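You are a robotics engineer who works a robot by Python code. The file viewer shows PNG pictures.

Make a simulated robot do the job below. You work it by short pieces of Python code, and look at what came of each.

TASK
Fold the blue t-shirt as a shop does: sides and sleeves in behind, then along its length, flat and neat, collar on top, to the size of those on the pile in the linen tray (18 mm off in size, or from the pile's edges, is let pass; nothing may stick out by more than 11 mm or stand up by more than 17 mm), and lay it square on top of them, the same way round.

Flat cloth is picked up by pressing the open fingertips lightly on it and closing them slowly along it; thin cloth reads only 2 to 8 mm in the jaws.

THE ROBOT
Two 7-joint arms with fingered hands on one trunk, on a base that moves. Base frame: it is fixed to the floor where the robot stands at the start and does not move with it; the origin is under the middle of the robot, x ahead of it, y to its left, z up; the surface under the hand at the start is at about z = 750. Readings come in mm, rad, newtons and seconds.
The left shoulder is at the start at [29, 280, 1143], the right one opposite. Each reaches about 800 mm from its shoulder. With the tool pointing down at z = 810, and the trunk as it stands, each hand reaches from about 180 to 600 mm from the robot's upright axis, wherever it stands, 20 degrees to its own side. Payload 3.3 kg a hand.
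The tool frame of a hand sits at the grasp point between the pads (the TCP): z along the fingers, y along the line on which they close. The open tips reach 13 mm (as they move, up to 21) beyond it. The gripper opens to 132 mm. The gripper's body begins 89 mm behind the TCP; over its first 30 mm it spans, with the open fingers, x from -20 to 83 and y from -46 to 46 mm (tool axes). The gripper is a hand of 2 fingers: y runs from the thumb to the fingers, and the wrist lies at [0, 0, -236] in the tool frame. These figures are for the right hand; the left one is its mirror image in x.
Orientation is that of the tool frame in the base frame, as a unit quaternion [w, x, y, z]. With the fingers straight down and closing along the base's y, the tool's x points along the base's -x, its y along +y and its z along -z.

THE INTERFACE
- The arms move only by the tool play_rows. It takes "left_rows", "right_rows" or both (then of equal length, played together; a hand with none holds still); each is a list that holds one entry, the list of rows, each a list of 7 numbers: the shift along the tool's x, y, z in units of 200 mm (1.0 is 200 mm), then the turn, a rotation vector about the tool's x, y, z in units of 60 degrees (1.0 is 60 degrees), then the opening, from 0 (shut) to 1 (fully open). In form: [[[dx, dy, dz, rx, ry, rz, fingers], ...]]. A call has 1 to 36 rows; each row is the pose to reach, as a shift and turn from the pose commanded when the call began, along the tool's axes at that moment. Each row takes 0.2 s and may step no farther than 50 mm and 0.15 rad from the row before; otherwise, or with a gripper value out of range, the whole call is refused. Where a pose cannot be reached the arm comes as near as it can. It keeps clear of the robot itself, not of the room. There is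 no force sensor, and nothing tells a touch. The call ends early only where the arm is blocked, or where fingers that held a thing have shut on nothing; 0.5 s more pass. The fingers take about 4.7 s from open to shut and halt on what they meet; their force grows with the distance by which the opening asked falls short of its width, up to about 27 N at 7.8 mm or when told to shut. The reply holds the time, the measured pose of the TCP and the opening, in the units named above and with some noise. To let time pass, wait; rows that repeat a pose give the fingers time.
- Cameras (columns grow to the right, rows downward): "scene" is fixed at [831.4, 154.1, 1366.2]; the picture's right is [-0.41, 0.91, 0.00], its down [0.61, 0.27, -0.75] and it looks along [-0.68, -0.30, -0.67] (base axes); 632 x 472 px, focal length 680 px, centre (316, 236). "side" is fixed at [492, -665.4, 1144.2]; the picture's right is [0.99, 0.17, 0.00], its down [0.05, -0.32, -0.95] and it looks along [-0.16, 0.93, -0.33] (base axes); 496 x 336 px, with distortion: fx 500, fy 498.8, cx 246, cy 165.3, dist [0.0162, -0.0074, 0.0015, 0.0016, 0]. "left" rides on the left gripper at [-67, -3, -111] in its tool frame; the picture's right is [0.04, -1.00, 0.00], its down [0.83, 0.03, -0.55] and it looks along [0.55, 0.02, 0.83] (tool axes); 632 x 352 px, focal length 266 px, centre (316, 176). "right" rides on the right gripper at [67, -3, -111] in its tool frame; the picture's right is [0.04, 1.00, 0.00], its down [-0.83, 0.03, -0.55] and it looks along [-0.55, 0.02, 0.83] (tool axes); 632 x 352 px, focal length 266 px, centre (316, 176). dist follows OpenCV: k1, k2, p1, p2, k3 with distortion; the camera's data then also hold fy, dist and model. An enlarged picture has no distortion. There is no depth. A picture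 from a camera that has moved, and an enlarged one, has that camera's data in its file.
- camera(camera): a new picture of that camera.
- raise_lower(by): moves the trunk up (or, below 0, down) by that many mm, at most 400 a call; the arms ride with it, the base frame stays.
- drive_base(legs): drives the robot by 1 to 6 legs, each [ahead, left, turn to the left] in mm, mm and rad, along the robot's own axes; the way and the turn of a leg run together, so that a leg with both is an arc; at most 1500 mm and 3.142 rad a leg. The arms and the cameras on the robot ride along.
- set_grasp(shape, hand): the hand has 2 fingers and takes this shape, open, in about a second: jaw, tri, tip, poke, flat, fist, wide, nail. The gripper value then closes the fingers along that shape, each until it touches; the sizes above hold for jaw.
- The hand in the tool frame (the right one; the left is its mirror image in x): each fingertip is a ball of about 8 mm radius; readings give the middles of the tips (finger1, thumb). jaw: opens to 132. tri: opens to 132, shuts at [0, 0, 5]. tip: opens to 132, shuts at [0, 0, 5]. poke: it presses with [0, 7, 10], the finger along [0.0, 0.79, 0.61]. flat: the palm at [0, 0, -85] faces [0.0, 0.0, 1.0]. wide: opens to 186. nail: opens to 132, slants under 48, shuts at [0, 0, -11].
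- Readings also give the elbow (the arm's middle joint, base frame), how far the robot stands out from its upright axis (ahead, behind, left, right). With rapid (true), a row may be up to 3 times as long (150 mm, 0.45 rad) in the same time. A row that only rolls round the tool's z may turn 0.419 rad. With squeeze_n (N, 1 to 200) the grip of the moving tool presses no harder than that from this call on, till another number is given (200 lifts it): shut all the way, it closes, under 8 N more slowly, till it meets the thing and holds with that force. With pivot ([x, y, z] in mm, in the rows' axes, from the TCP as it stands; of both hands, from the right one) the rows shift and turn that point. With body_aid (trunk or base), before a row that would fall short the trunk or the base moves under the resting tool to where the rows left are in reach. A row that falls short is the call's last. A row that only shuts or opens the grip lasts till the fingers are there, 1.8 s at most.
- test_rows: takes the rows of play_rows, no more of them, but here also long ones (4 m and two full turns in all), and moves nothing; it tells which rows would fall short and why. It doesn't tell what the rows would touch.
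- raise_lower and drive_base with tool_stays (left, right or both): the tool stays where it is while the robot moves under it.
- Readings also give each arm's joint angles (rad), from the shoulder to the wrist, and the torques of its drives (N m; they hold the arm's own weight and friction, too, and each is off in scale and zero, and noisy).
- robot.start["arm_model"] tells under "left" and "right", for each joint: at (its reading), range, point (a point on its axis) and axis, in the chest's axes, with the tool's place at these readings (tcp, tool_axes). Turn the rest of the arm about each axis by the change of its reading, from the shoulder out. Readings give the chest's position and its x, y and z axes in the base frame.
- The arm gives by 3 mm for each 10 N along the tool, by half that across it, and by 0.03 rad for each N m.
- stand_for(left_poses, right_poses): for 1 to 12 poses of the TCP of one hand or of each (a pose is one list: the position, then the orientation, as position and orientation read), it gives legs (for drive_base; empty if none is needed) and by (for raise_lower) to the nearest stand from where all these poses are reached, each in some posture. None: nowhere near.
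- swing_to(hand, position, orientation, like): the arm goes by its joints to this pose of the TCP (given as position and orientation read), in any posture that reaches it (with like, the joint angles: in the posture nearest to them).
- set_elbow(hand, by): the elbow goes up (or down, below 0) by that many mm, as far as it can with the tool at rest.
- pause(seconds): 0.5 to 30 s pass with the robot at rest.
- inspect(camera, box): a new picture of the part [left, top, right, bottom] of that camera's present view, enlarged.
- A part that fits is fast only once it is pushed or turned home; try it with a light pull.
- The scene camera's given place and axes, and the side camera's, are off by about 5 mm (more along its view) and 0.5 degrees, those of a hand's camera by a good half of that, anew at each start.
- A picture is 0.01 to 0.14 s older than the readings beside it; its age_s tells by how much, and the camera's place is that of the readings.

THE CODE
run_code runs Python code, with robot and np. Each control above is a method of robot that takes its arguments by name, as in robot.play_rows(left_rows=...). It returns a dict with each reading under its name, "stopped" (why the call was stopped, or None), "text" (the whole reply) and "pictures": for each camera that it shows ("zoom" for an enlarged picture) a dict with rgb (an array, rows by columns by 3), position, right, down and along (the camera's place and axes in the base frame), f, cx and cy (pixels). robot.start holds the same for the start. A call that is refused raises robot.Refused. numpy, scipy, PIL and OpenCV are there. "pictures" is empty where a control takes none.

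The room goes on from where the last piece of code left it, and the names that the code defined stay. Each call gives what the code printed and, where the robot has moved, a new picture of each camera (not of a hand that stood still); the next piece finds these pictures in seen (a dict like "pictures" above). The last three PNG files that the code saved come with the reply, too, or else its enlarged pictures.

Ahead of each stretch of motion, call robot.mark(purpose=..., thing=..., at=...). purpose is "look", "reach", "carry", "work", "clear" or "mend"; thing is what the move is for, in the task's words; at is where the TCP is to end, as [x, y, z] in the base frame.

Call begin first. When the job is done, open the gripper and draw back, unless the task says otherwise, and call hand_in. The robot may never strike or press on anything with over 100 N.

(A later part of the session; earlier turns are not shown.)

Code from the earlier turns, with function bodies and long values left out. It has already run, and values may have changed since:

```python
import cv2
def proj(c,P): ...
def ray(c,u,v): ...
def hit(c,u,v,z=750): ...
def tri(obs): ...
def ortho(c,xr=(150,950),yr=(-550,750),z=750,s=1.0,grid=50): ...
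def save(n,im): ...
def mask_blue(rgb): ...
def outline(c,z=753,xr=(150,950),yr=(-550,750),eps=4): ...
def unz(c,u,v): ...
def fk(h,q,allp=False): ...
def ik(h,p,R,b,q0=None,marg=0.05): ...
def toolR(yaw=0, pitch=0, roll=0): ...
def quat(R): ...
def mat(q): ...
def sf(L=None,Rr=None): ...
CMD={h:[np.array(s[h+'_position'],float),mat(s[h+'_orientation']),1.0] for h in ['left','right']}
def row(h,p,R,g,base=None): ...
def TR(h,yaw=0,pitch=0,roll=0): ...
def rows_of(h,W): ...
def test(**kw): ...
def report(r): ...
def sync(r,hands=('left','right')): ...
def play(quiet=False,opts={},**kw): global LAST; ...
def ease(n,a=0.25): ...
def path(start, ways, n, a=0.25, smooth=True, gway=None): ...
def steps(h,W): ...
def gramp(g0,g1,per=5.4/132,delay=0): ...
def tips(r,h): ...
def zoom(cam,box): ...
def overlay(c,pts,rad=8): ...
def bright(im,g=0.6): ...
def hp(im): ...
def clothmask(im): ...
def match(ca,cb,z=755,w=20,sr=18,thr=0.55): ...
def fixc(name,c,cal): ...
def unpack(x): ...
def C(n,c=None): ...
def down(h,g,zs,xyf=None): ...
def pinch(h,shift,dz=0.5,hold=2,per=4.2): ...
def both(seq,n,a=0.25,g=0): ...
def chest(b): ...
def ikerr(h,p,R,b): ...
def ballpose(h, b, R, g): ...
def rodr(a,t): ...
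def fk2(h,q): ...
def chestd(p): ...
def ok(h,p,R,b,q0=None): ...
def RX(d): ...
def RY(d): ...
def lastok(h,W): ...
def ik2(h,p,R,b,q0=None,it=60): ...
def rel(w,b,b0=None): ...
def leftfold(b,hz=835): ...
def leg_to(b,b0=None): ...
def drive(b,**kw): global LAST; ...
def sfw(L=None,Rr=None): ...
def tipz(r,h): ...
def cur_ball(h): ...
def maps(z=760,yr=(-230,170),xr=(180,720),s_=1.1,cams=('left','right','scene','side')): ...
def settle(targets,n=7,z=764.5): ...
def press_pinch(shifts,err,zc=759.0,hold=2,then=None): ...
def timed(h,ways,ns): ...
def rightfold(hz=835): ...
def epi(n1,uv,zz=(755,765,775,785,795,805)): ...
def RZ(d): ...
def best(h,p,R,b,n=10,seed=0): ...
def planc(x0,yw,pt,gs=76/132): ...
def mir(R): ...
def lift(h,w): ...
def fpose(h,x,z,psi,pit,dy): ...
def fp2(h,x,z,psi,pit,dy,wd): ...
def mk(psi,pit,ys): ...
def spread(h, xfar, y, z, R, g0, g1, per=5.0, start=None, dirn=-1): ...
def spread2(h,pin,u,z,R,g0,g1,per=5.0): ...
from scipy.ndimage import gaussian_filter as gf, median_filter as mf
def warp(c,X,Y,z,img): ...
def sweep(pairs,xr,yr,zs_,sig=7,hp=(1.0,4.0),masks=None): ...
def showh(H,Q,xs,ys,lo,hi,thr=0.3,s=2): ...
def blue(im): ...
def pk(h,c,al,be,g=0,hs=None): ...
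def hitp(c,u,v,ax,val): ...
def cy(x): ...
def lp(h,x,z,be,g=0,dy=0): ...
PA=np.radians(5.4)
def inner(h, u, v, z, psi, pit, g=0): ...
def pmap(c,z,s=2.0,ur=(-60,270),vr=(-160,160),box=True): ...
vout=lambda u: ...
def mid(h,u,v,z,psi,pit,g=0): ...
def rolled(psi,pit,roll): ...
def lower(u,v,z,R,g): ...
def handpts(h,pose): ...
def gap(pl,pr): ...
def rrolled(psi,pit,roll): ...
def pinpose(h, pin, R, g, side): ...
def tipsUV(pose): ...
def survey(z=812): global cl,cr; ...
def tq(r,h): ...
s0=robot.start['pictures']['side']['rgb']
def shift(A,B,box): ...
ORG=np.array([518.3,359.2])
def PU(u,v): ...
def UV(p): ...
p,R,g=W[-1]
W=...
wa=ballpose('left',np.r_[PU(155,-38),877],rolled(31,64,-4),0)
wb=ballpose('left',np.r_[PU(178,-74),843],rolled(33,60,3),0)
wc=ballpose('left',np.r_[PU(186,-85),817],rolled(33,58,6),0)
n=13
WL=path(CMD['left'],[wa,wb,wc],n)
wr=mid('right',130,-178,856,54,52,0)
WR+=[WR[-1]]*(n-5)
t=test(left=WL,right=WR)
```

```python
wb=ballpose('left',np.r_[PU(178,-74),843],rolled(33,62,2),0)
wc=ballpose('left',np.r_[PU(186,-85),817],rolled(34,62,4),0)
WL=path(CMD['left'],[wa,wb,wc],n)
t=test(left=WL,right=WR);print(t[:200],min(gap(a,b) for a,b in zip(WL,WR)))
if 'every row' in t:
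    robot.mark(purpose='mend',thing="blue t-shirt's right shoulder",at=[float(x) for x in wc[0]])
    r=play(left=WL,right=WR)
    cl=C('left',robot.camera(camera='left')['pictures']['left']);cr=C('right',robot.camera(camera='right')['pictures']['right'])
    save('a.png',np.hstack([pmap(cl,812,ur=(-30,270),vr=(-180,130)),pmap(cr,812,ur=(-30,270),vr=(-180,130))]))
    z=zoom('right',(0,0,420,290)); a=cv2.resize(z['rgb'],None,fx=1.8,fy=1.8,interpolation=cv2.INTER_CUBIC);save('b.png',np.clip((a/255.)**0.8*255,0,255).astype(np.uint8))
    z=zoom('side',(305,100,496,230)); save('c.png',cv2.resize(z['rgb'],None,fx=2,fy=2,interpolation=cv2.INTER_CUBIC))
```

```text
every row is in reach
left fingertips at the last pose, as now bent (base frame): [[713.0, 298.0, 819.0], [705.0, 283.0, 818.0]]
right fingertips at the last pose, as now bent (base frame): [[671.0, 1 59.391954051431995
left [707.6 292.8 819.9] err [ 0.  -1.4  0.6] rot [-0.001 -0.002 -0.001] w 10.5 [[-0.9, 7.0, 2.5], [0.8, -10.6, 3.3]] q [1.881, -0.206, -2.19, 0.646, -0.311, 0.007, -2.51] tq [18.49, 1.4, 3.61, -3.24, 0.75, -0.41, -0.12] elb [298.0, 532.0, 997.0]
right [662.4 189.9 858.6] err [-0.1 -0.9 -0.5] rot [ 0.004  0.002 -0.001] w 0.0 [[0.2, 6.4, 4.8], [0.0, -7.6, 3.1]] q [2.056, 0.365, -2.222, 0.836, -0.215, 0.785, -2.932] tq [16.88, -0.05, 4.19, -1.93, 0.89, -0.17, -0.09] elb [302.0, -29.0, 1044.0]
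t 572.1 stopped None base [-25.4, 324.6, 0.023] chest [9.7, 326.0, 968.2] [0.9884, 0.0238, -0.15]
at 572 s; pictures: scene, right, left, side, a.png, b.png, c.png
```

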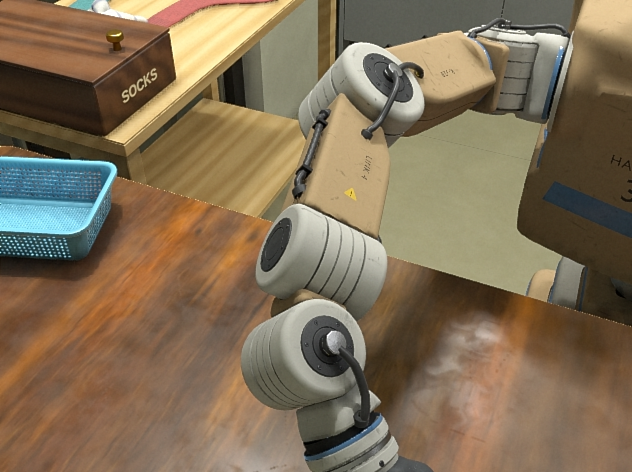

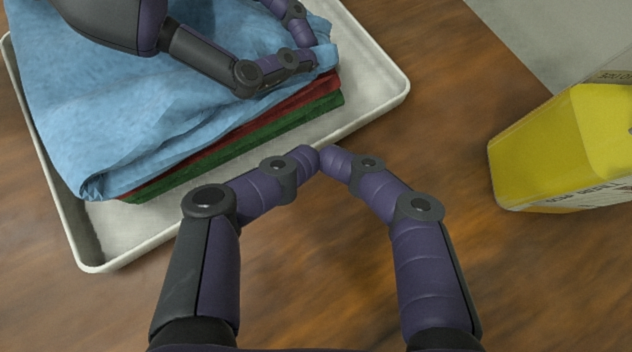

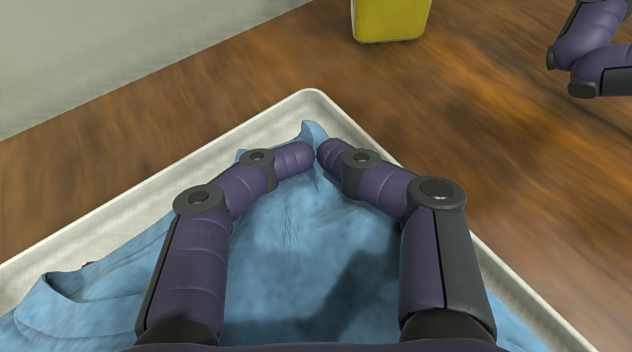

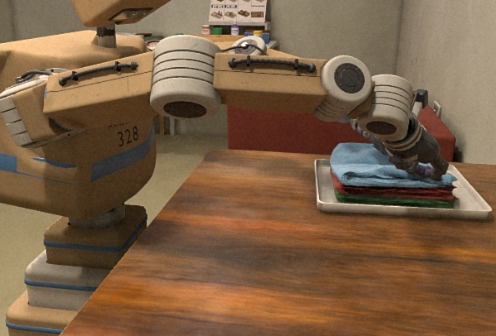

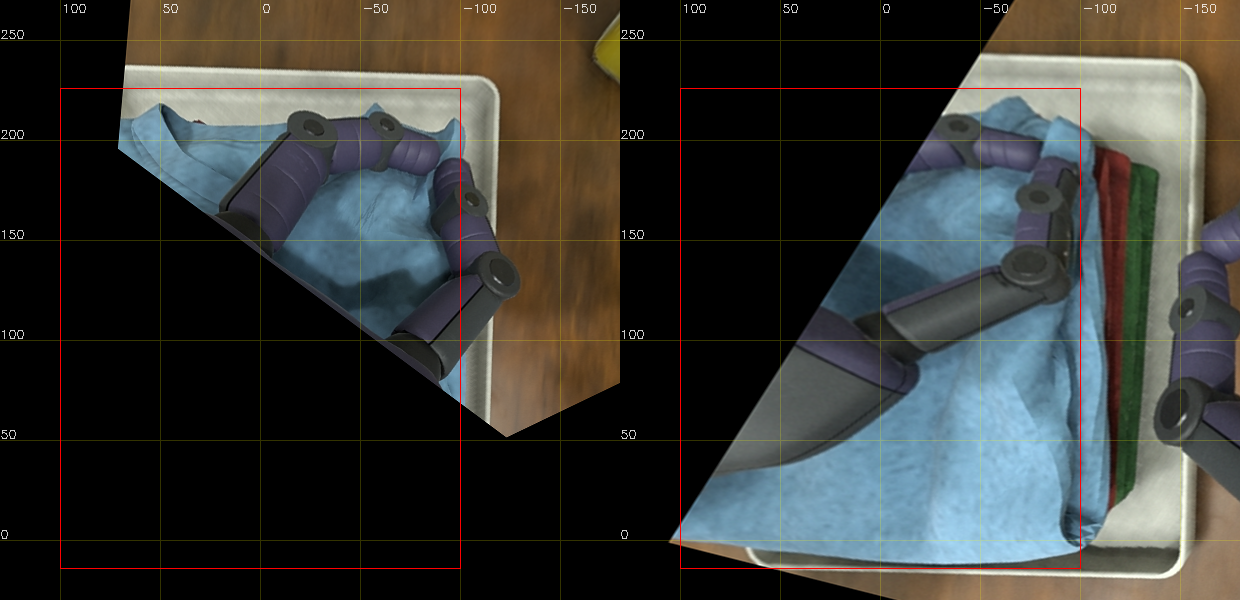

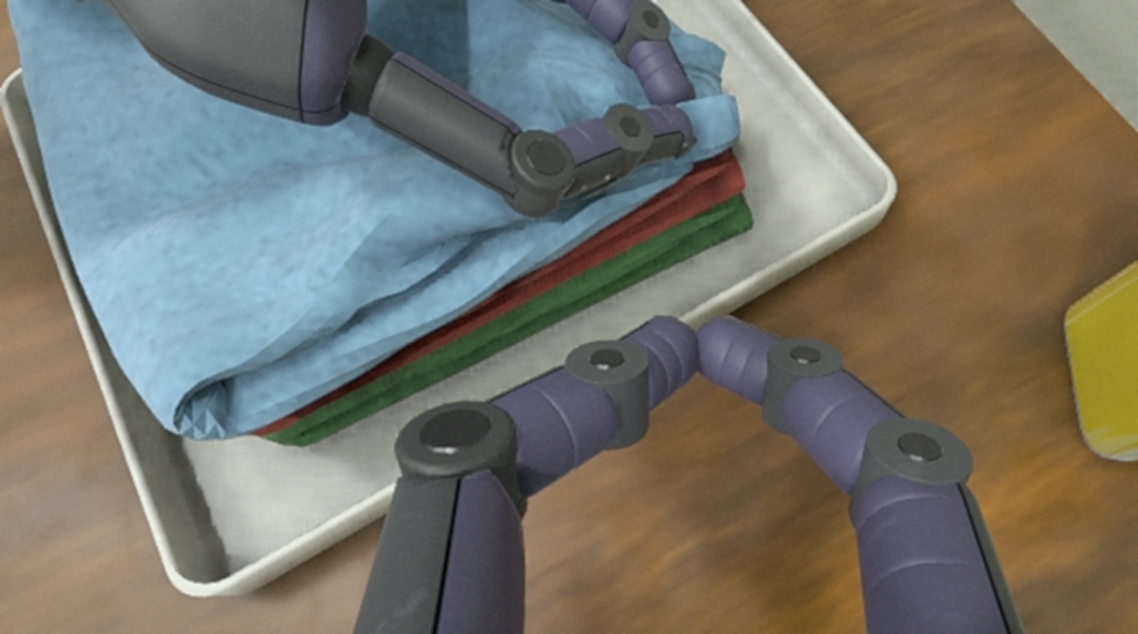

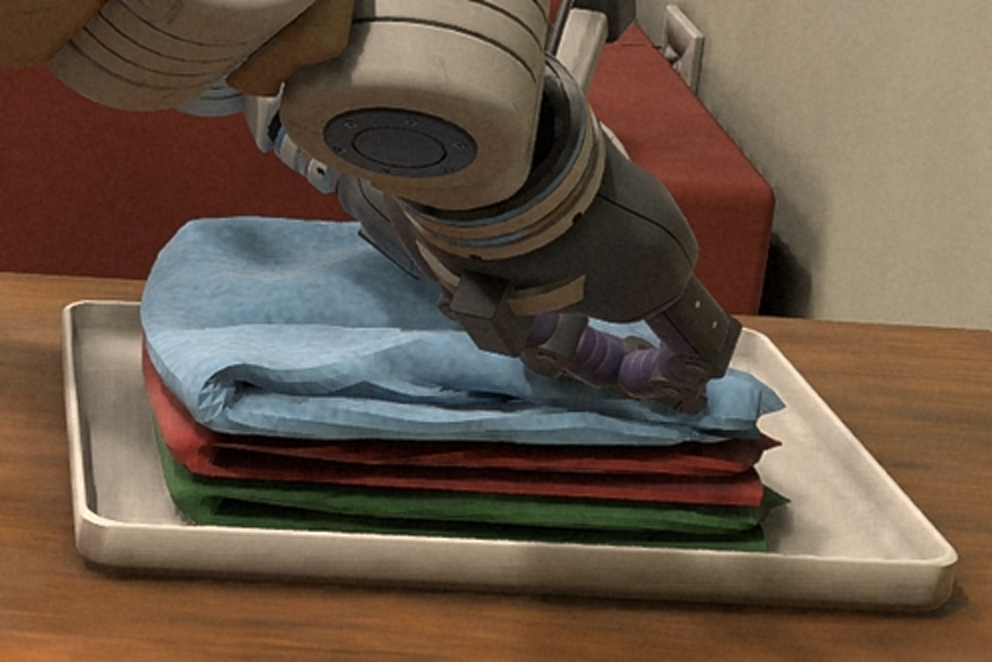

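```python
p,R,g=CMD['left']
WL=[(p+np.array([0,0.5*i,0.5*i]),R,0.04*(i+1)) for i in range(3)]
lookR=(np.array([565,272,925.]),TR('right',18,45),0.45);lookL=(np.array([560,455,925.]),TR('left',-10,45),0.45)
WL+=path(WL[-1],[ballpose('left',np.r_[PU(180,-76),852],rolled(33,61,2),0.14),lookL],14,gway=gramp(0.12,0.45,delay=3))
n=len(WL)
WR=[tuple(CMD['right'])]*5+path(CMD['right'],[lookR],n-5,gway=gramp(0,0.45))
t=test(left=WL,right=WR);print(t[:200],min(gap(a,b) for a,b in zip(WL,WR)))
if 'every row' in t:
    robot.mark(purpose='clear',thing="blue t-shirt",at=[float(x) for x in lookL[0]])
    r=play(left=WL,right=WR)
    HH=survey();print(UV(cl['position']),UV(cr['position']))
```

```text
every row is in reach
left fingertips at the last pose, as now bent (base frame): [[563.0, 460.0, 924.0], [561.0, 443.0, 923.0]]
right fingertips at the last pose, as now bent (base frame): [[570.0, 2 54.905997930325555
left [560.6 453.8 924.9] err [ 0.6 -1.2 -0.1] rot [ 0.    -0.004 -0.005] w 58.5 [[0.1, 37.2, 5.9], [0.2, -37.7, 5.8]] q [2.442, 0.264, -1.932, 1.593, -1.058, -0.028, -1.965] tq [14.67, 0.94, 5.83, -3.45, 0.32, -0.45, -0.18] elb [238.0, 663.0, 1151.0]
right [565.3 270.6 924.3] err [ 0.3 -1.4 -0.7] rot [ 0.001 -0.002 -0.001] w 58.8 [[0.6, 37.3, 5.3], [0.0, -38.7, 4.9]] q [2.494, 0.152, -2.046, 1.539, -0.895, 0.059, -1.95] tq [12.55, 2.68, 3.99, -2.96, 0.34, -0.57, -0.14] elb [247.0, 33.0, 1163.0]
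t 577.1 stopped None base [-25.4, 324.7, 0.023] chest [8.6, 327.1, 968.7] [0.9886, 0.0236, -0.1486]
[15.71340574 95.336524  ] [  5.45108097 -96.77236713]
at 577 s; pictures: scene, right, left, side, a.png, b.png, c.png
```

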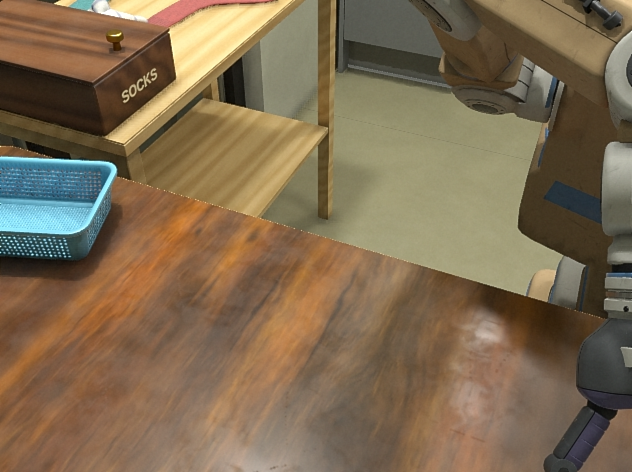

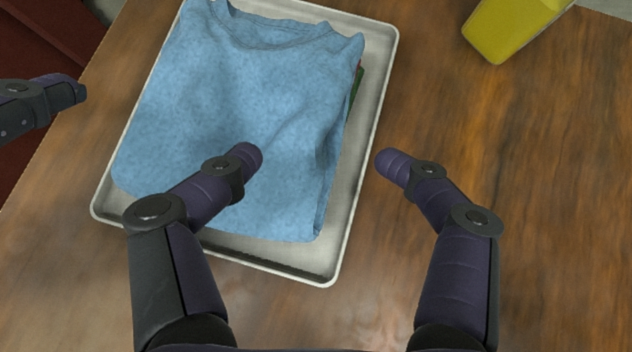

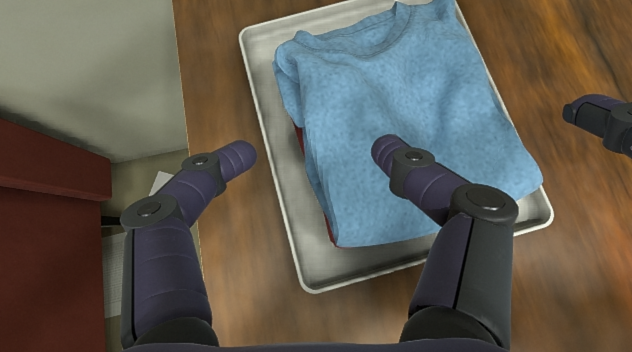

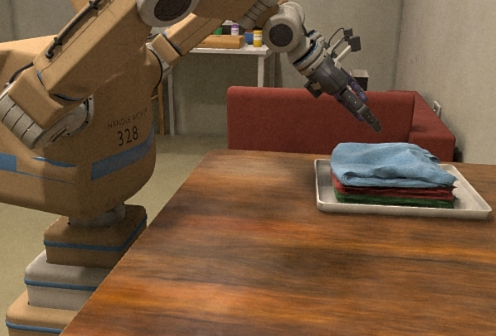

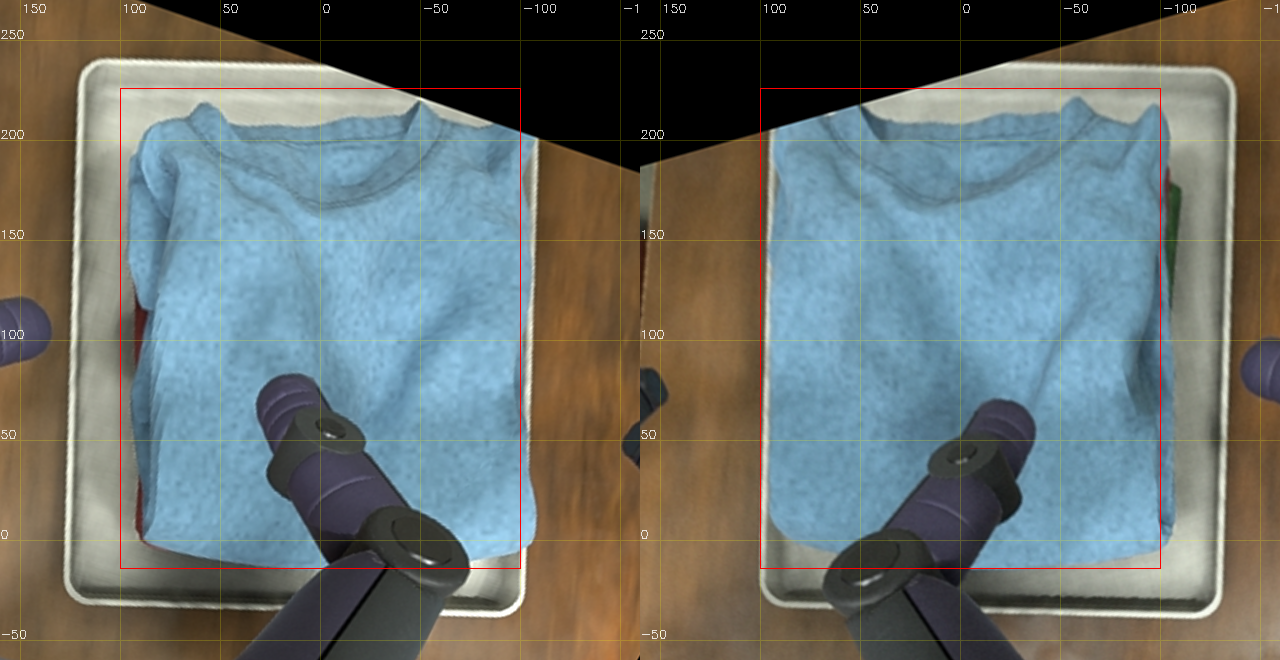

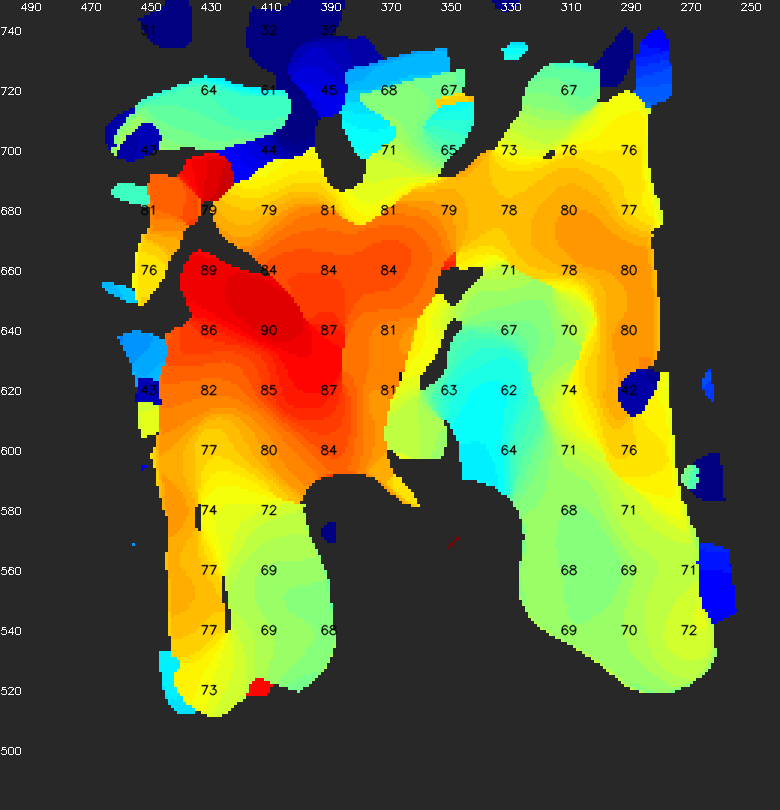

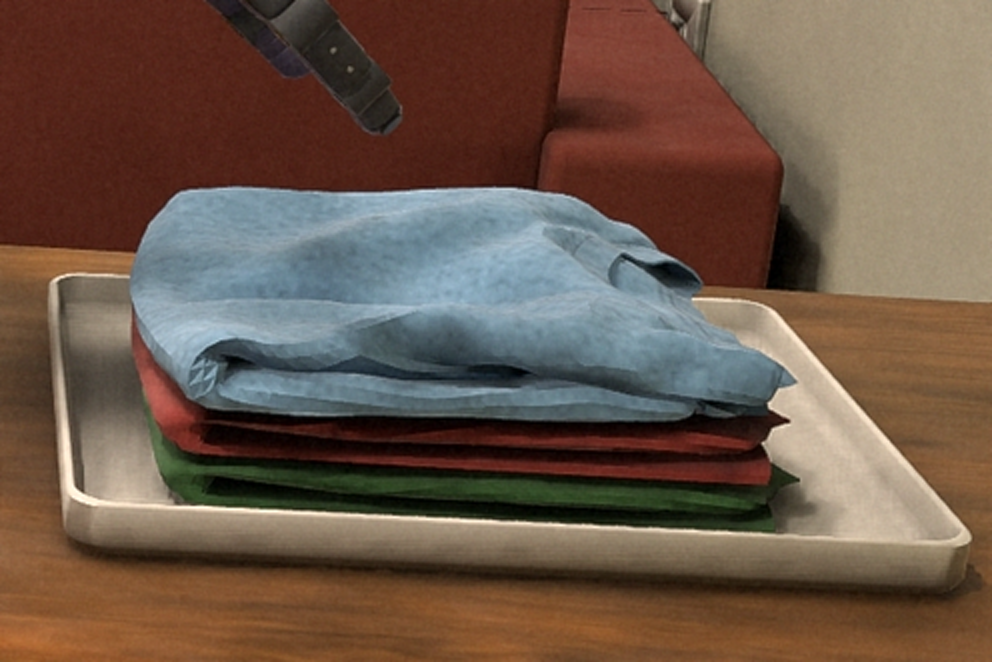

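```python
def pats(h,pts,psi,pit,g,zup,start=None,n0=6):
    # pts: (u,v,z); vertical presses joined by low hops
    st=start or CMD[h];W=[]
    for k,(u,v,z) in enumerate(pts):
        top=mid(h,u,v,zup,psi,pit,g)
        if k==0: W+=path(st,[top],n0,a=0.2,gway=gramp(st[2],g))
        else: W+=[mid(h,(u+pu)/2,(v+pv)/2,zup+3,psi,pit,g),top]
        W+=[mid(h,u,v,z+0.3*(zup-z),psi,pit,g),mid(h,u,v,z,psi,pit,g),mid(h,u,v,z,psi,pit,g),mid(h,u,v,z+0.75*(zup-z),psi,pit,g)]
        pu,pv=u,v
    return W
us=(72,104,134,162)
WL=pats('left',[(u,30,814) for u in us],36,58,0.25,848,n0=7)
WR=pats('right',[(u,-71,814) for u in us],36,58,0.25,848,n0=7)
WL+=path(WL[-1],[mid('left',150,55,880,30,54,0.25)],4);WR+=path(WR[-1],[mid('right',150,-70,880,30,54,0.25)],4)
t=test(left=WL,right=WR);print(len(WL),t[:200],min(gap(a,b) for a,b in zip(WL,WR)))
if 'every row' in t:
    robot.mark(purpose='work',thing="blue t-shirt (pat flat)",at=[float(x) for x in WL[-6][0]])
    r=play(left=WL,right=WR)
    HH=survey();print(UV(cl['position']),UV(cr['position']))
    cs=robot.camera(camera='side')['pictures']['side'];print([shift(s0,cs['rgb'],b) for b in ((308,196,328,216),(470,204,488,222))])
```

```text
33 every row is in reach
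left fingertips at the last pose, as now bent (base frame): [[679.0, 460.0, 880.0], [647.0, 392.0, 880.0]]
right fingertips at the last pose, as now bent (base frame): [[696.0, 2 37.3581672756276
left [659.8 428.1 883.1] err [ 1.  -1.7  0.2] rot [ 0.001  0.001 -0.002] w 32.6 [[0.4, 24.9, 4.9], [0.2, -25.0, 5.3]] q [2.171, 0.262, -2.005, 1.258, -0.62, -0.044, -2.456] tq [18.03, 0.61, 6.96, -2.91, 0.68, -0.28, -0.12] elb [280.0, 664.0, 1081.0]
right [671.3 300.4 882.4] err [ 0.4 -0.9 -0.5] rot [ 0.004  0.001 -0.   ] w 32.3 [[0.4, 24.2, 5.2], [-0.2, -24.9, 5.3]] q [2.169, 0.141, -2.135, 1.093, -0.443, 0.147, -2.473] tq [16.12, 1.14, 4.37, -2.57, 0.85, -0.39, -0.12] elb [300.0, 36.0, 1080.0]
t 584.2 stopped None base [-25.4, 324.6, 0.023] chest [9.6, 327.1, 967.3] [0.9883, 0.0236, -0.1506]
[98.05238021 79.10818193] [ 99.31181616 -97.56069843]
[(np.float64(1.75), np.float64(0.5), 0.98), (np.float64(2.25), np.float64(0.5), 1.0)]
at 584 s; pictures: scene, right, left, side, a.png, b.png, c.png
```

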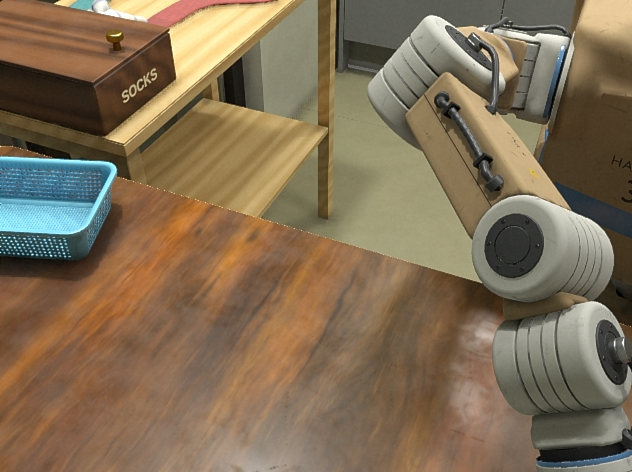

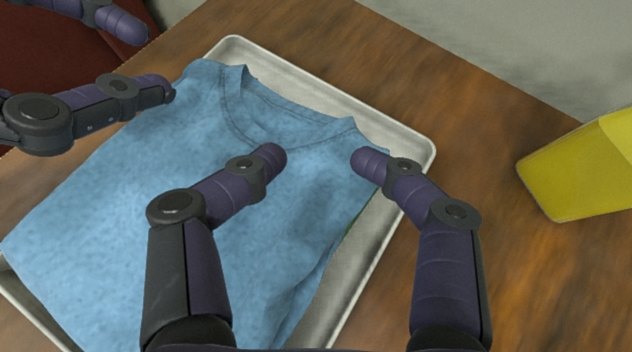

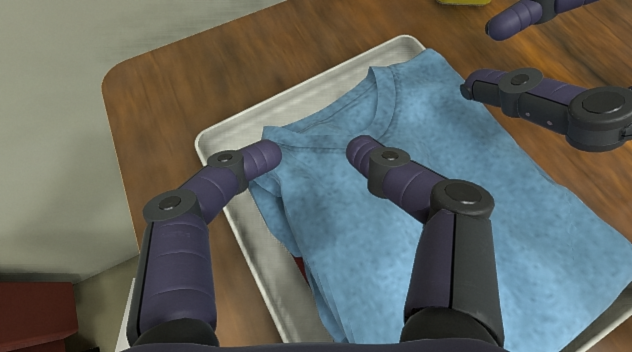

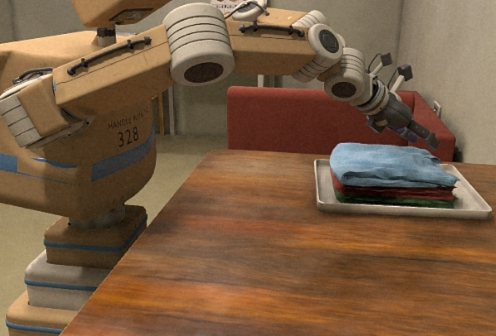

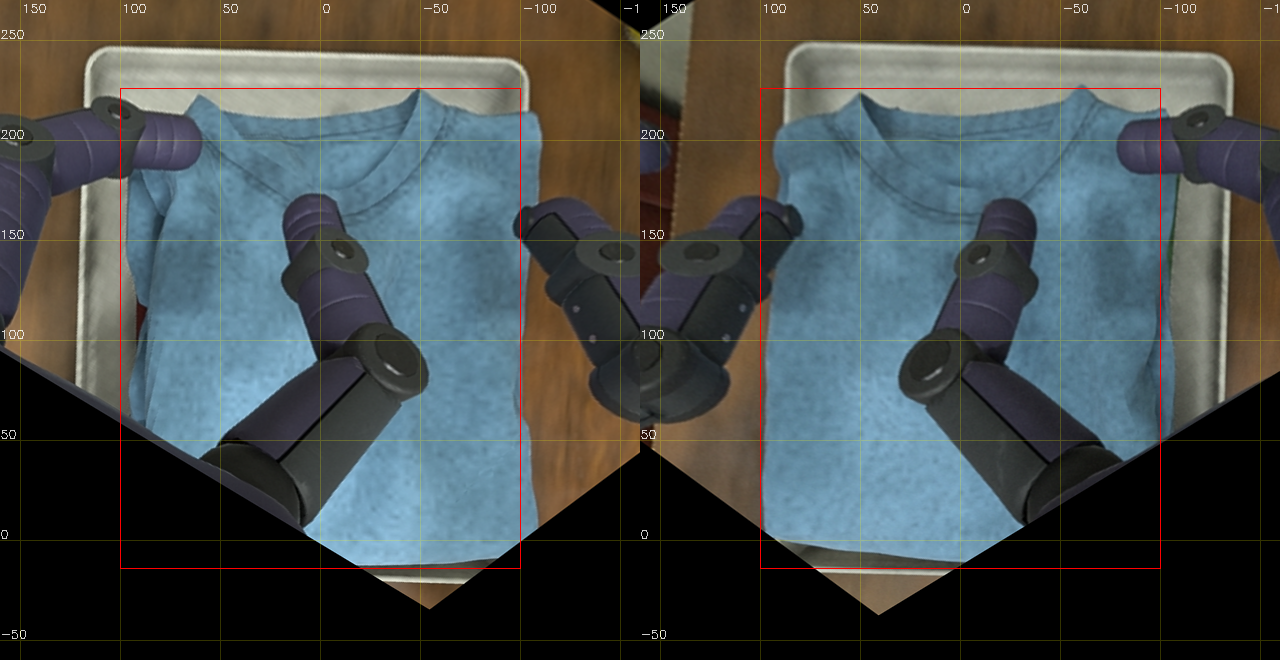

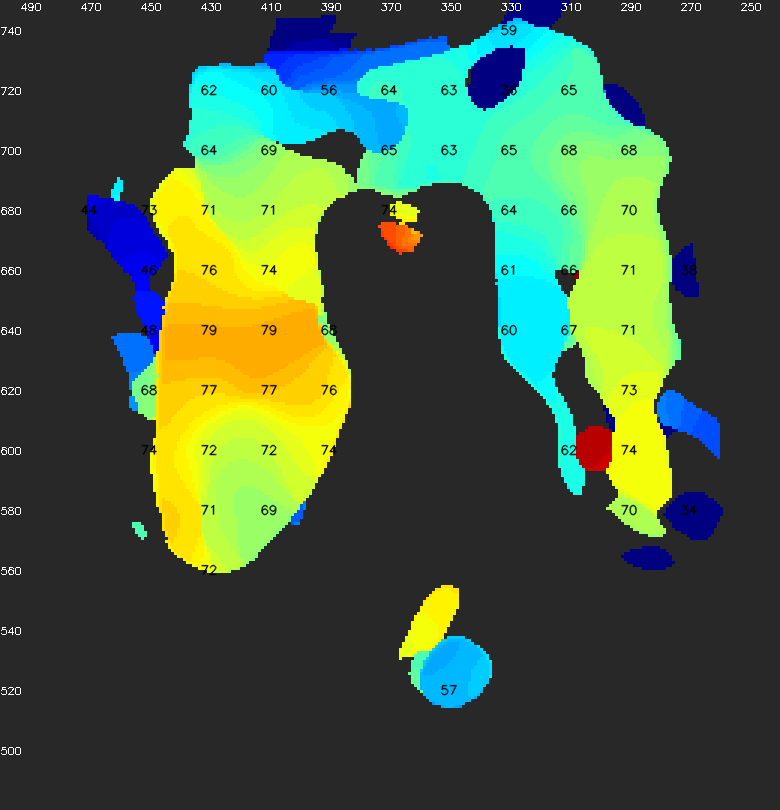

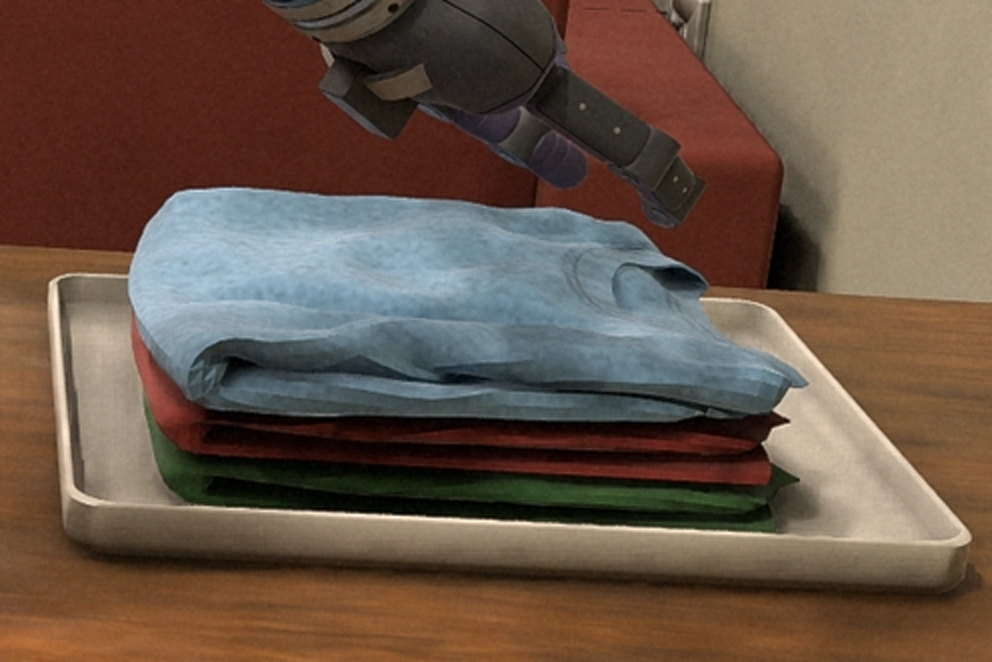

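```python
PLs=[(172,60,812),(143,60,812),(113,60,812),(82,63,811),(50,65,811),(22,65,811)]
PRs=[(172,-33,811),(143,-33,811),(113,-33,811),(84,-66,811),(52,-70,811),(24,-70,811)]
WL=pats('left',PLs,36,58,0.25,838,n0=4);WR=pats('right',PRs,36,58,0.25,838,n0=4)
k=20
t=test(left=WL[:k],right=WR[:k]);print(len(WL),t[:200],min(gap(a,b) for a,b in zip(WL,WR)))
if 'every row' in t:
    robot.mark(purpose='work',thing="blue t-shirt (pat flat)",at=[float(x) for x in WL[-2][0]])
    r=play(left=WL[:k],right=WR[:k],quiet=True)
    A=WL[k:]+path(WL[-1],[lookL],7);B=WR[k:]+path(WR[-1],[lookR],7)
    t=test(left=A,right=B);print(t[:200])
    if 'every row' in t: r=play(left=A,right=B)
    HH=survey()
    cs=robot.camera(camera='side')['pictures']['side'];print([shift(s0,cs['rgb'],b) for b in ((308,196,328,216),(470,204,488,222))])
```

```text
38 every row is in reach
left fingertips at the last pose, as now bent (base frame): [[638.0, 449.0, 832.0], [613.0, 407.0, 832.0]]
right fingertips at the last pose, as now bent (base frame): [[650.0, 3 29.35816727562763
every row is in reach
left fingertips at the last pose, as now bent (base frame): [[568.0, 477.0, 922.0], [559.0, 428.0, 922.0]]
right fingertips at the last pose, as now bent (base frame): [[576.0, 2
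left [560.1 453.3 925.1] err [ 0.1 -1.7  0.1] rot [-0.001 -0.006 -0.001] w 58.8 [[-0.5, 37.7, 4.9], [-0.1, -37.8, 5.0]] q [2.449, 0.26, -1.948, 1.6, -1.045, -0.028, -1.95] tq [14.42, 1.49, 6.1, -3.43, 0.29, -0.39, -0.11] elb [237.0, 662.0, 1153.0]
right [565.  270.8 924. ] err [ 0.  -1.2 -1. ] rot [0.003 0.    0.004] w 58.5 [[-0.4, 36.2, 5.4], [0.4, -38.0, 4.3]] q [2.494, 0.154, -2.051, 1.541, -0.888, 0.061, -1.951] tq [12.71, 2.78, 3.89, -2.99, 0.32, -0.46, -0.12] elb [247.0, 33.0, 1163.0]
t 595.4 stopped None base [-25.4, 324.6, 0.023] chest [8.5, 327.1, 969.1] [0.9887, 0.0236, -0.1482]
[(np.float64(2.0), np.float64(1.0), 0.95), (np.float64(2.25), np.float64(0.5), 1.0)]
at 595 s; pictures: scene, right, left, side, a.png, b.png, c.png
```

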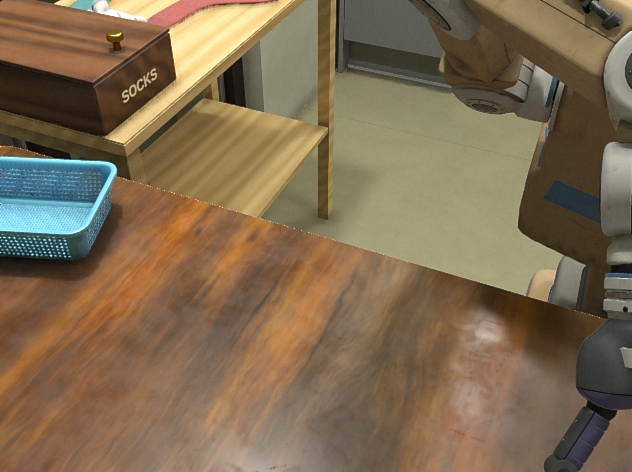

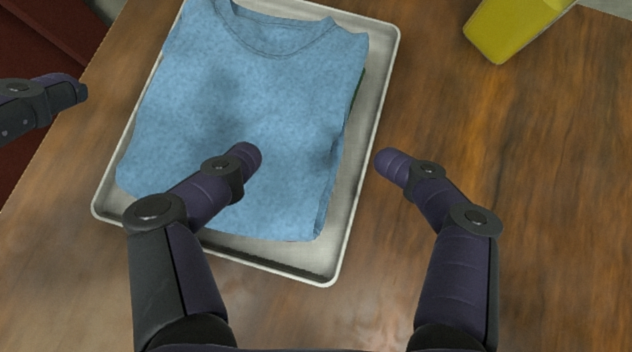

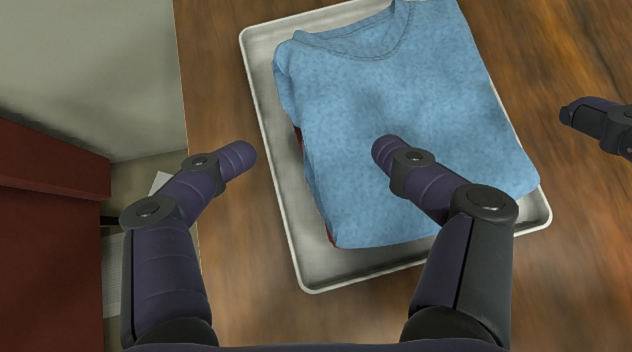

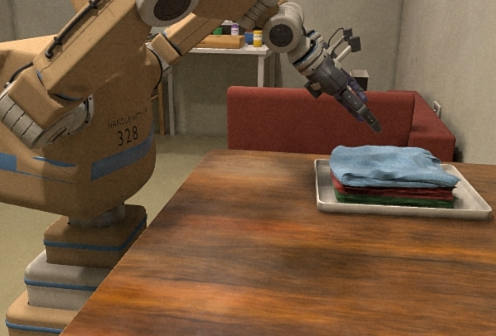

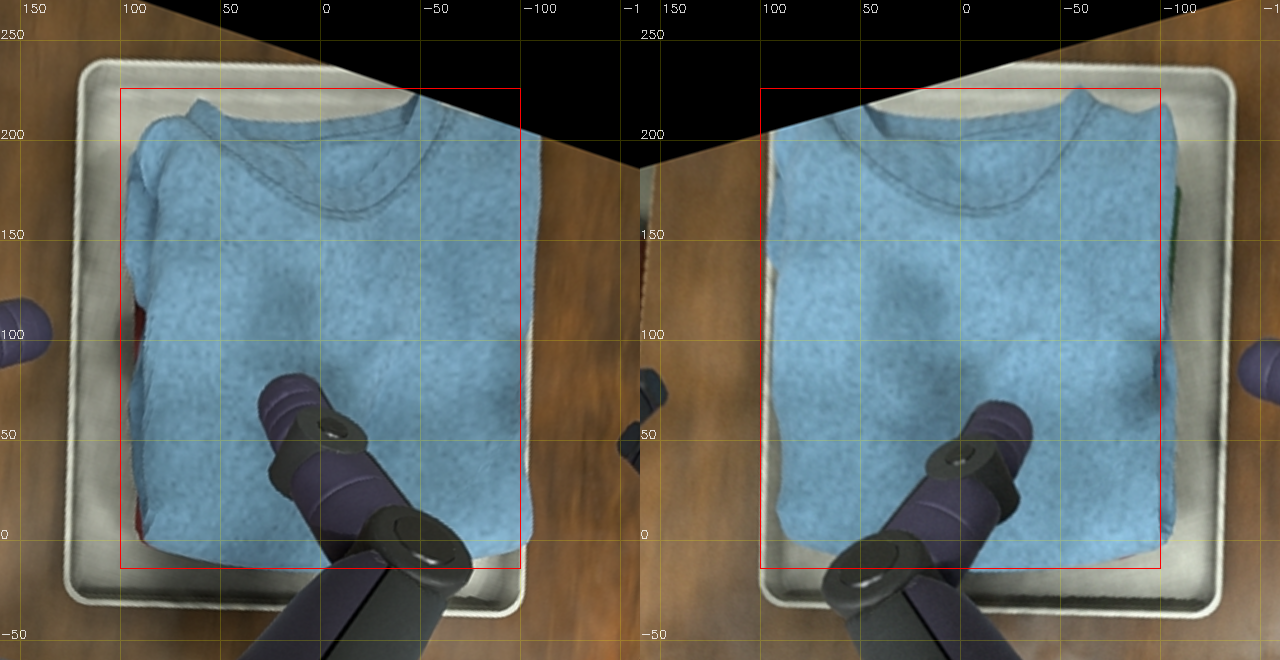

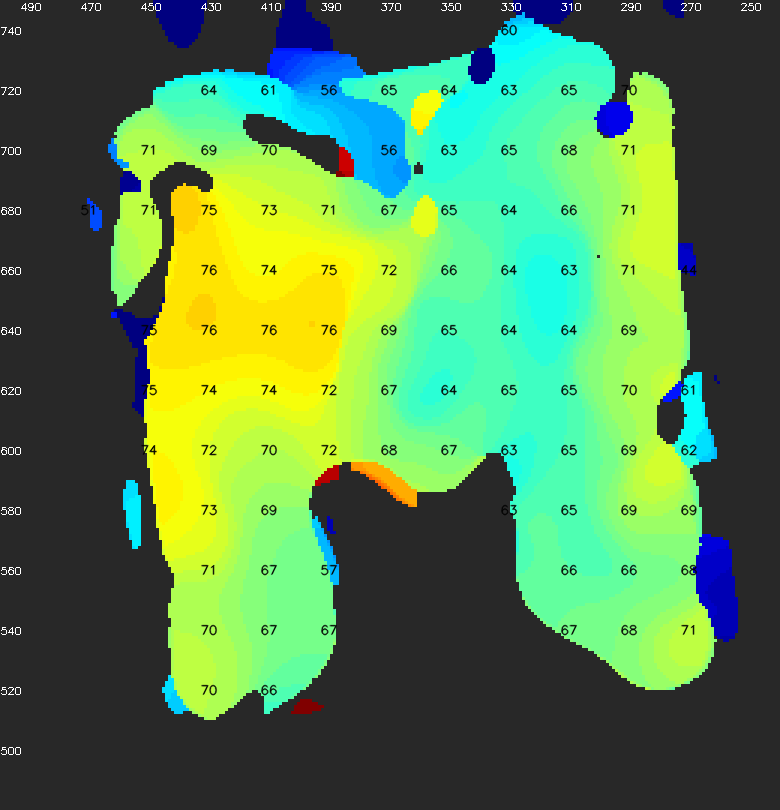

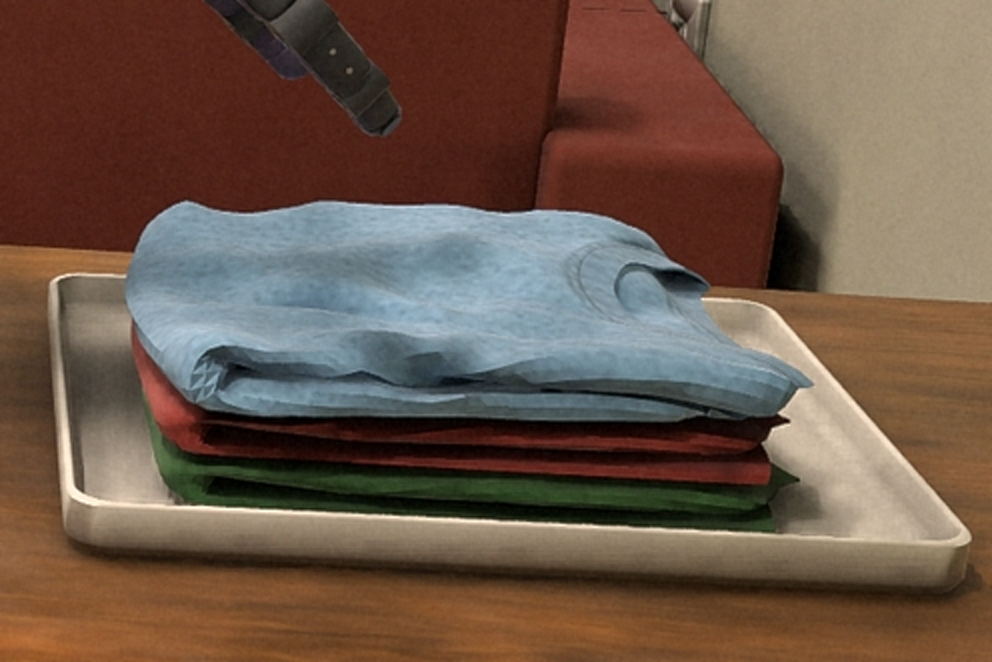

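```python
zl=C('left',zoom('left',(230,10,400,260)));zr=C('right',zoom('right',(260,10,420,260)))
def enh(im):
    g=im.astype(np.float32);m=gf(g,(12,12,0));return np.clip(128+(g-m)*2.2+(m-128)*0.8,0,255).astype(np.uint8)
A=pmap(zl,815,s=3.2,ur=(-30,240),vr=(30,125));B=pmap(zr,815,s=3.2,ur=(-30,240),vr=(-130,-35))
save('a.png',np.hstack([A,enh(A),B,enh(B)]))
```

```text
at 595 s; pictures: a.png
```

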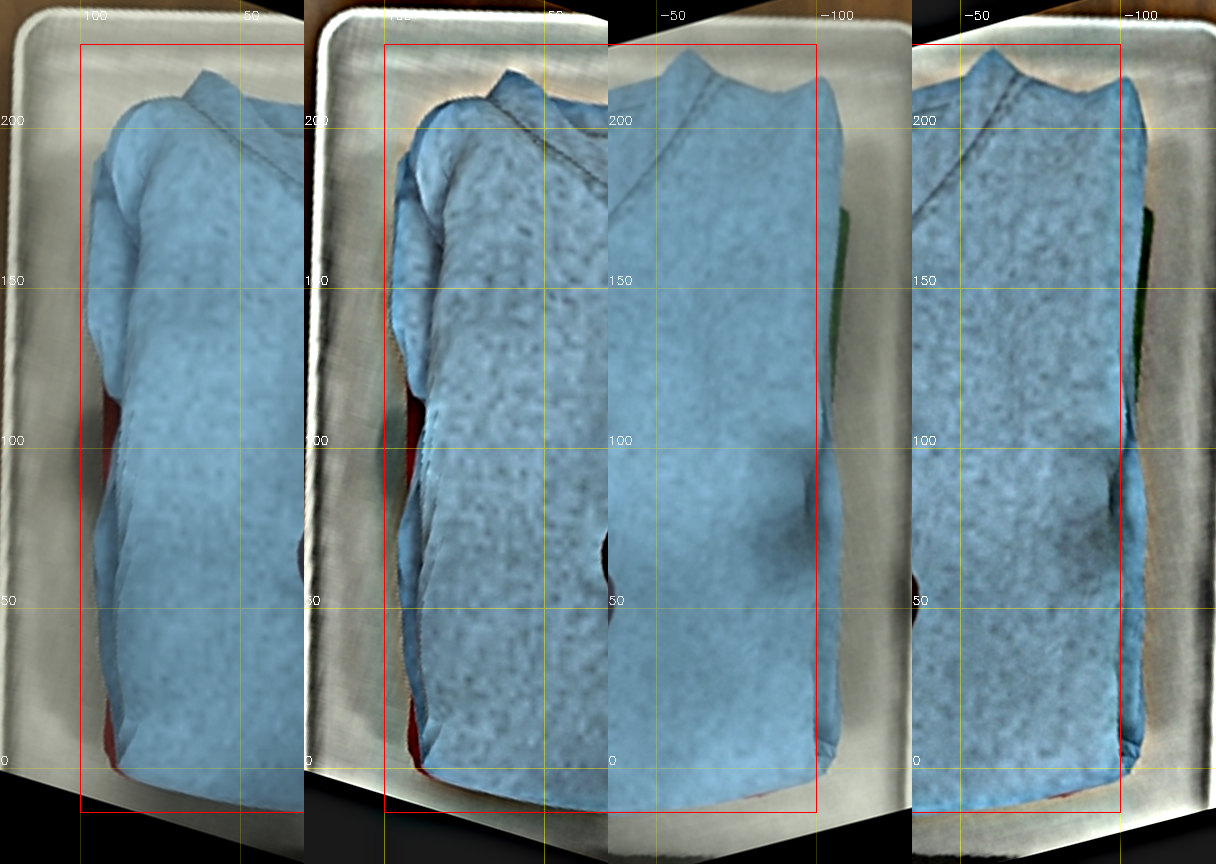

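```python
PLs=[(118,48,809),(138,26,809),(146,62,809),(168,40,809),(180,64,809)]
WL=pats('left',PLs,44,56,0.1,836,n0=8)
k=11
wr=inner('right',8,-128,822,55,50)
WR=path(CMD['right'],[wr],k,gway=gramp(0.45,0))
t=test(left=WL[:k],right=WR);print(len(WL),t[:200],min(gap(a,b) for a,b in zip(WL,WR)))
if 'every row' in t:
    robot.mark(purpose='work',thing="blue t-shirt (pat flat)",at=[float(x) for x in WL[k-1][0]])
    r=play(left=WL[:k],right=WR)
    REST=WL[k:]
```

```text
36 every row is in reach
left fingertips at the last pose, as now bent (base frame): [[655.0, 446.0, 809.0], [608.0, 387.0, 809.0]]
right fingertips at the last pose, as now bent (base frame): [[577.0, 2 70.3474662425062
left [628.3 418.3 815.3] err [ 0.3 -2.4  3.5] rot [-0.004 -0.004 -0.004] w 12.2 [[0.6, 14.9, 5.6], [0.1, -15.3, 4.7]] q [2.025, 0.415, -2.063, 1.424, -0.325, -0.045, -2.709] tq [12.79, -0.01, 4.38, -1.56, -0.37, 0.15, -0.17] elb [282.0, 709.0, 1039.0]
right [543.3 224.9 825. ] err [ 0.4 -0.6 -0.2] rot [ 0.002  0.003 -0.001] w 0.0 [[0.3, 6.5, 4.8], [-0.2, -7.5, 3.9]] q [2.208, 0.627, -2.189, 1.651, -0.305, 0.281, -2.892] tq [14.1, -1.07, 5.85, -1.12, 0.98, -0.18, -0.1] elb [261.0, -99.0, 1071.0]
t 598.8 stopped None base [-25.4, 324.6, 0.023] chest [8.0, 326.6, 969.2] [0.9887, 0.0236, -0.1478]
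at 599 s; pictures: scene, right, left, side
```

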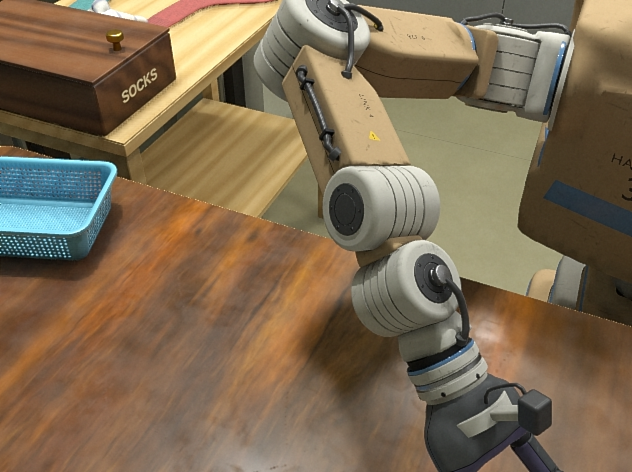

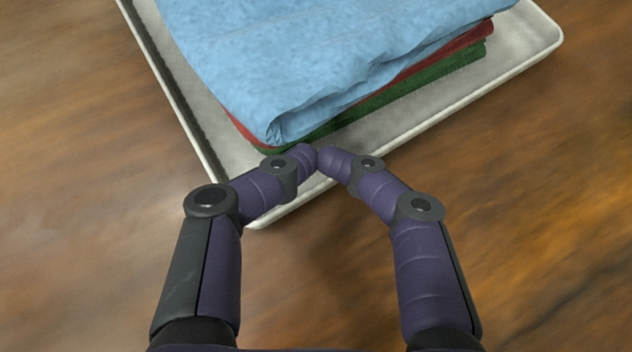

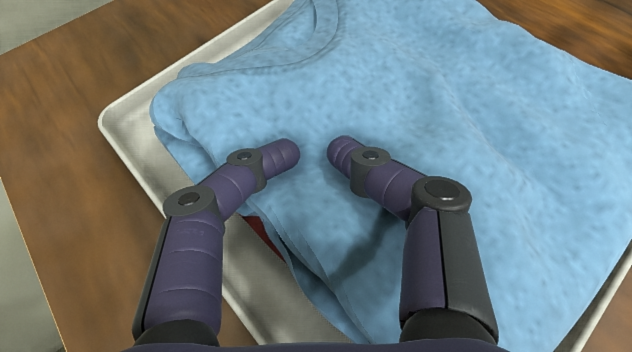

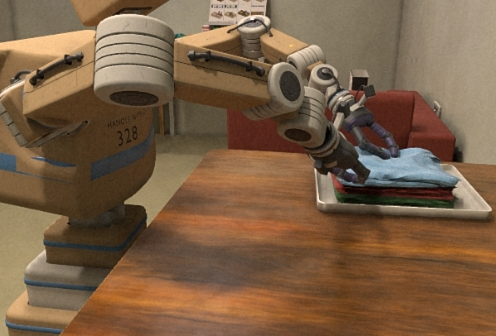

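```python
WL=REST
WR=timed('right',[inner('right',12,-112,805,55,50),inner('right',30,-108.5,804,55,50),inner('right',110,-108.5,804,52,53),inner('right',140,-124,815,50,54),inner('right',135,-150,850,48,53)],[4,3,9,4,5])
n=max(len(WL),len(WR));WL=WL+[WL[-1]]*(n-len(WL));WR=WR+[WR[-1]]*(n-len(WR))
t=test(left=WL,right=WR);print(n,t[:200],min(gap(a,b) for a,b in zip(WL,WR)))
if 'every row' in t:
    robot.mark(purpose='work',thing="blue t-shirt (pat flat, square the right edge)",at=[float(x) for x in WL[-2][0]])
    r=play(left=WL,right=WR,quiet=True)
    A=timed('left',[inner('left',150,100,842,50,54),inner('left',108,114,815,55,52),inner('left',122,98,803,55,52),inner('left',185,96,803,52,55),inner('left',196,112,818,50,55),inner('left',165,135,862,46,52)],[4,4,3,6,3,5])
    t=test(left=A);print(t[:200])
    if 'every row' in t:
        robot.mark(purpose='work',thing="blue t-shirt (square the left edge)",at=[float(x) for x in A[-1][0]])
        r=play(left=A)
    cl=C('left',robot.camera(camera='left')['pictures']['left']);cr=C('right',robot.camera(camera='right')['pictures']['right'])
    save('a.png',np.hstack([pmap(cl,806),pmap(cr,806)]));print(UV(cl['position']),UV(cr['position']))
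    z=zoom('left',(250,0,632,290)); save('b.png',cv2.resize(z['rgb'],None,fx=1.8,fy=1.8,interpolation=cv2.INTER_CUBIC))
    z=zoom('right',(0,0,420,290)); save('c.png',cv2.resize(z['rgb'],None,fx=1.8,fy=1.8,interpolation=cv2.INTER_CUBIC))
    cs=robot.camera(camera='side')['pictures']['side'];print([shift(s0,cs['rgb'],b) for b in ((308,196,328,216),(470,204,488,222))])
```

```text
25 every row is in reach
left fingertips at the last pose, as now bent (base frame): [[701.0, 450.0, 830.0], [682.0, 426.0, 830.0]]
right fingertips at the last pose, as now bent (base frame): [[678.0, 2 120.39882312404586
every row is in reach
left fingertips at the last pose, as now bent (base frame): [[684.0, 524.0, 862.0], [665.0, 502.0, 862.0]]
left [672.9 515.9 865.3] err [ 1.1 -1.5  0.2] rot [-0.002 -0.007 -0.005] w 0.0 [[0.4, 6.5, 4.6], [-0.3, -5.9, 3.4]] q [2.105, 0.436, -2.122, 1.033, -0.393, 0.44, -2.847] tq [17.65, -0.96, 5.9, -3.09, 0.97, -0.08, -0.13] elb [274.0, 715.0, 1056.0]
right [670.  214.6 852.6] err [-0.5 -0.3 -0.4] rot [ 0.002 -0.005 -0.   ] w 10.5 [[-0.2, 3.2, 2.4], [0.7, -13.4, 1.9]] q [2.063, 0.358, -2.19, 0.96, -0.237, 0.569, -2.854] tq [17.13, -0.06, 4.63, -1.84, 0.96, -0.21, -0.1] elb [302.0, -27.0, 1046.0]
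t 613.8 stopped None base [-25.4, 324.6, 0.023] chest [9.6, 327.1, 968.0] [0.9884, 0.0236, -0.1501]
[130.19220283 175.51302537] [ 100.424857   -194.53876893]
[(np.float64(2.0), np.float64(0.75), 0.96), (np.float64(2.25), np.float64(0.5), 0.99)]
at 616 s; pictures: scene, right, left, side, a.png, b.png, c.png
```

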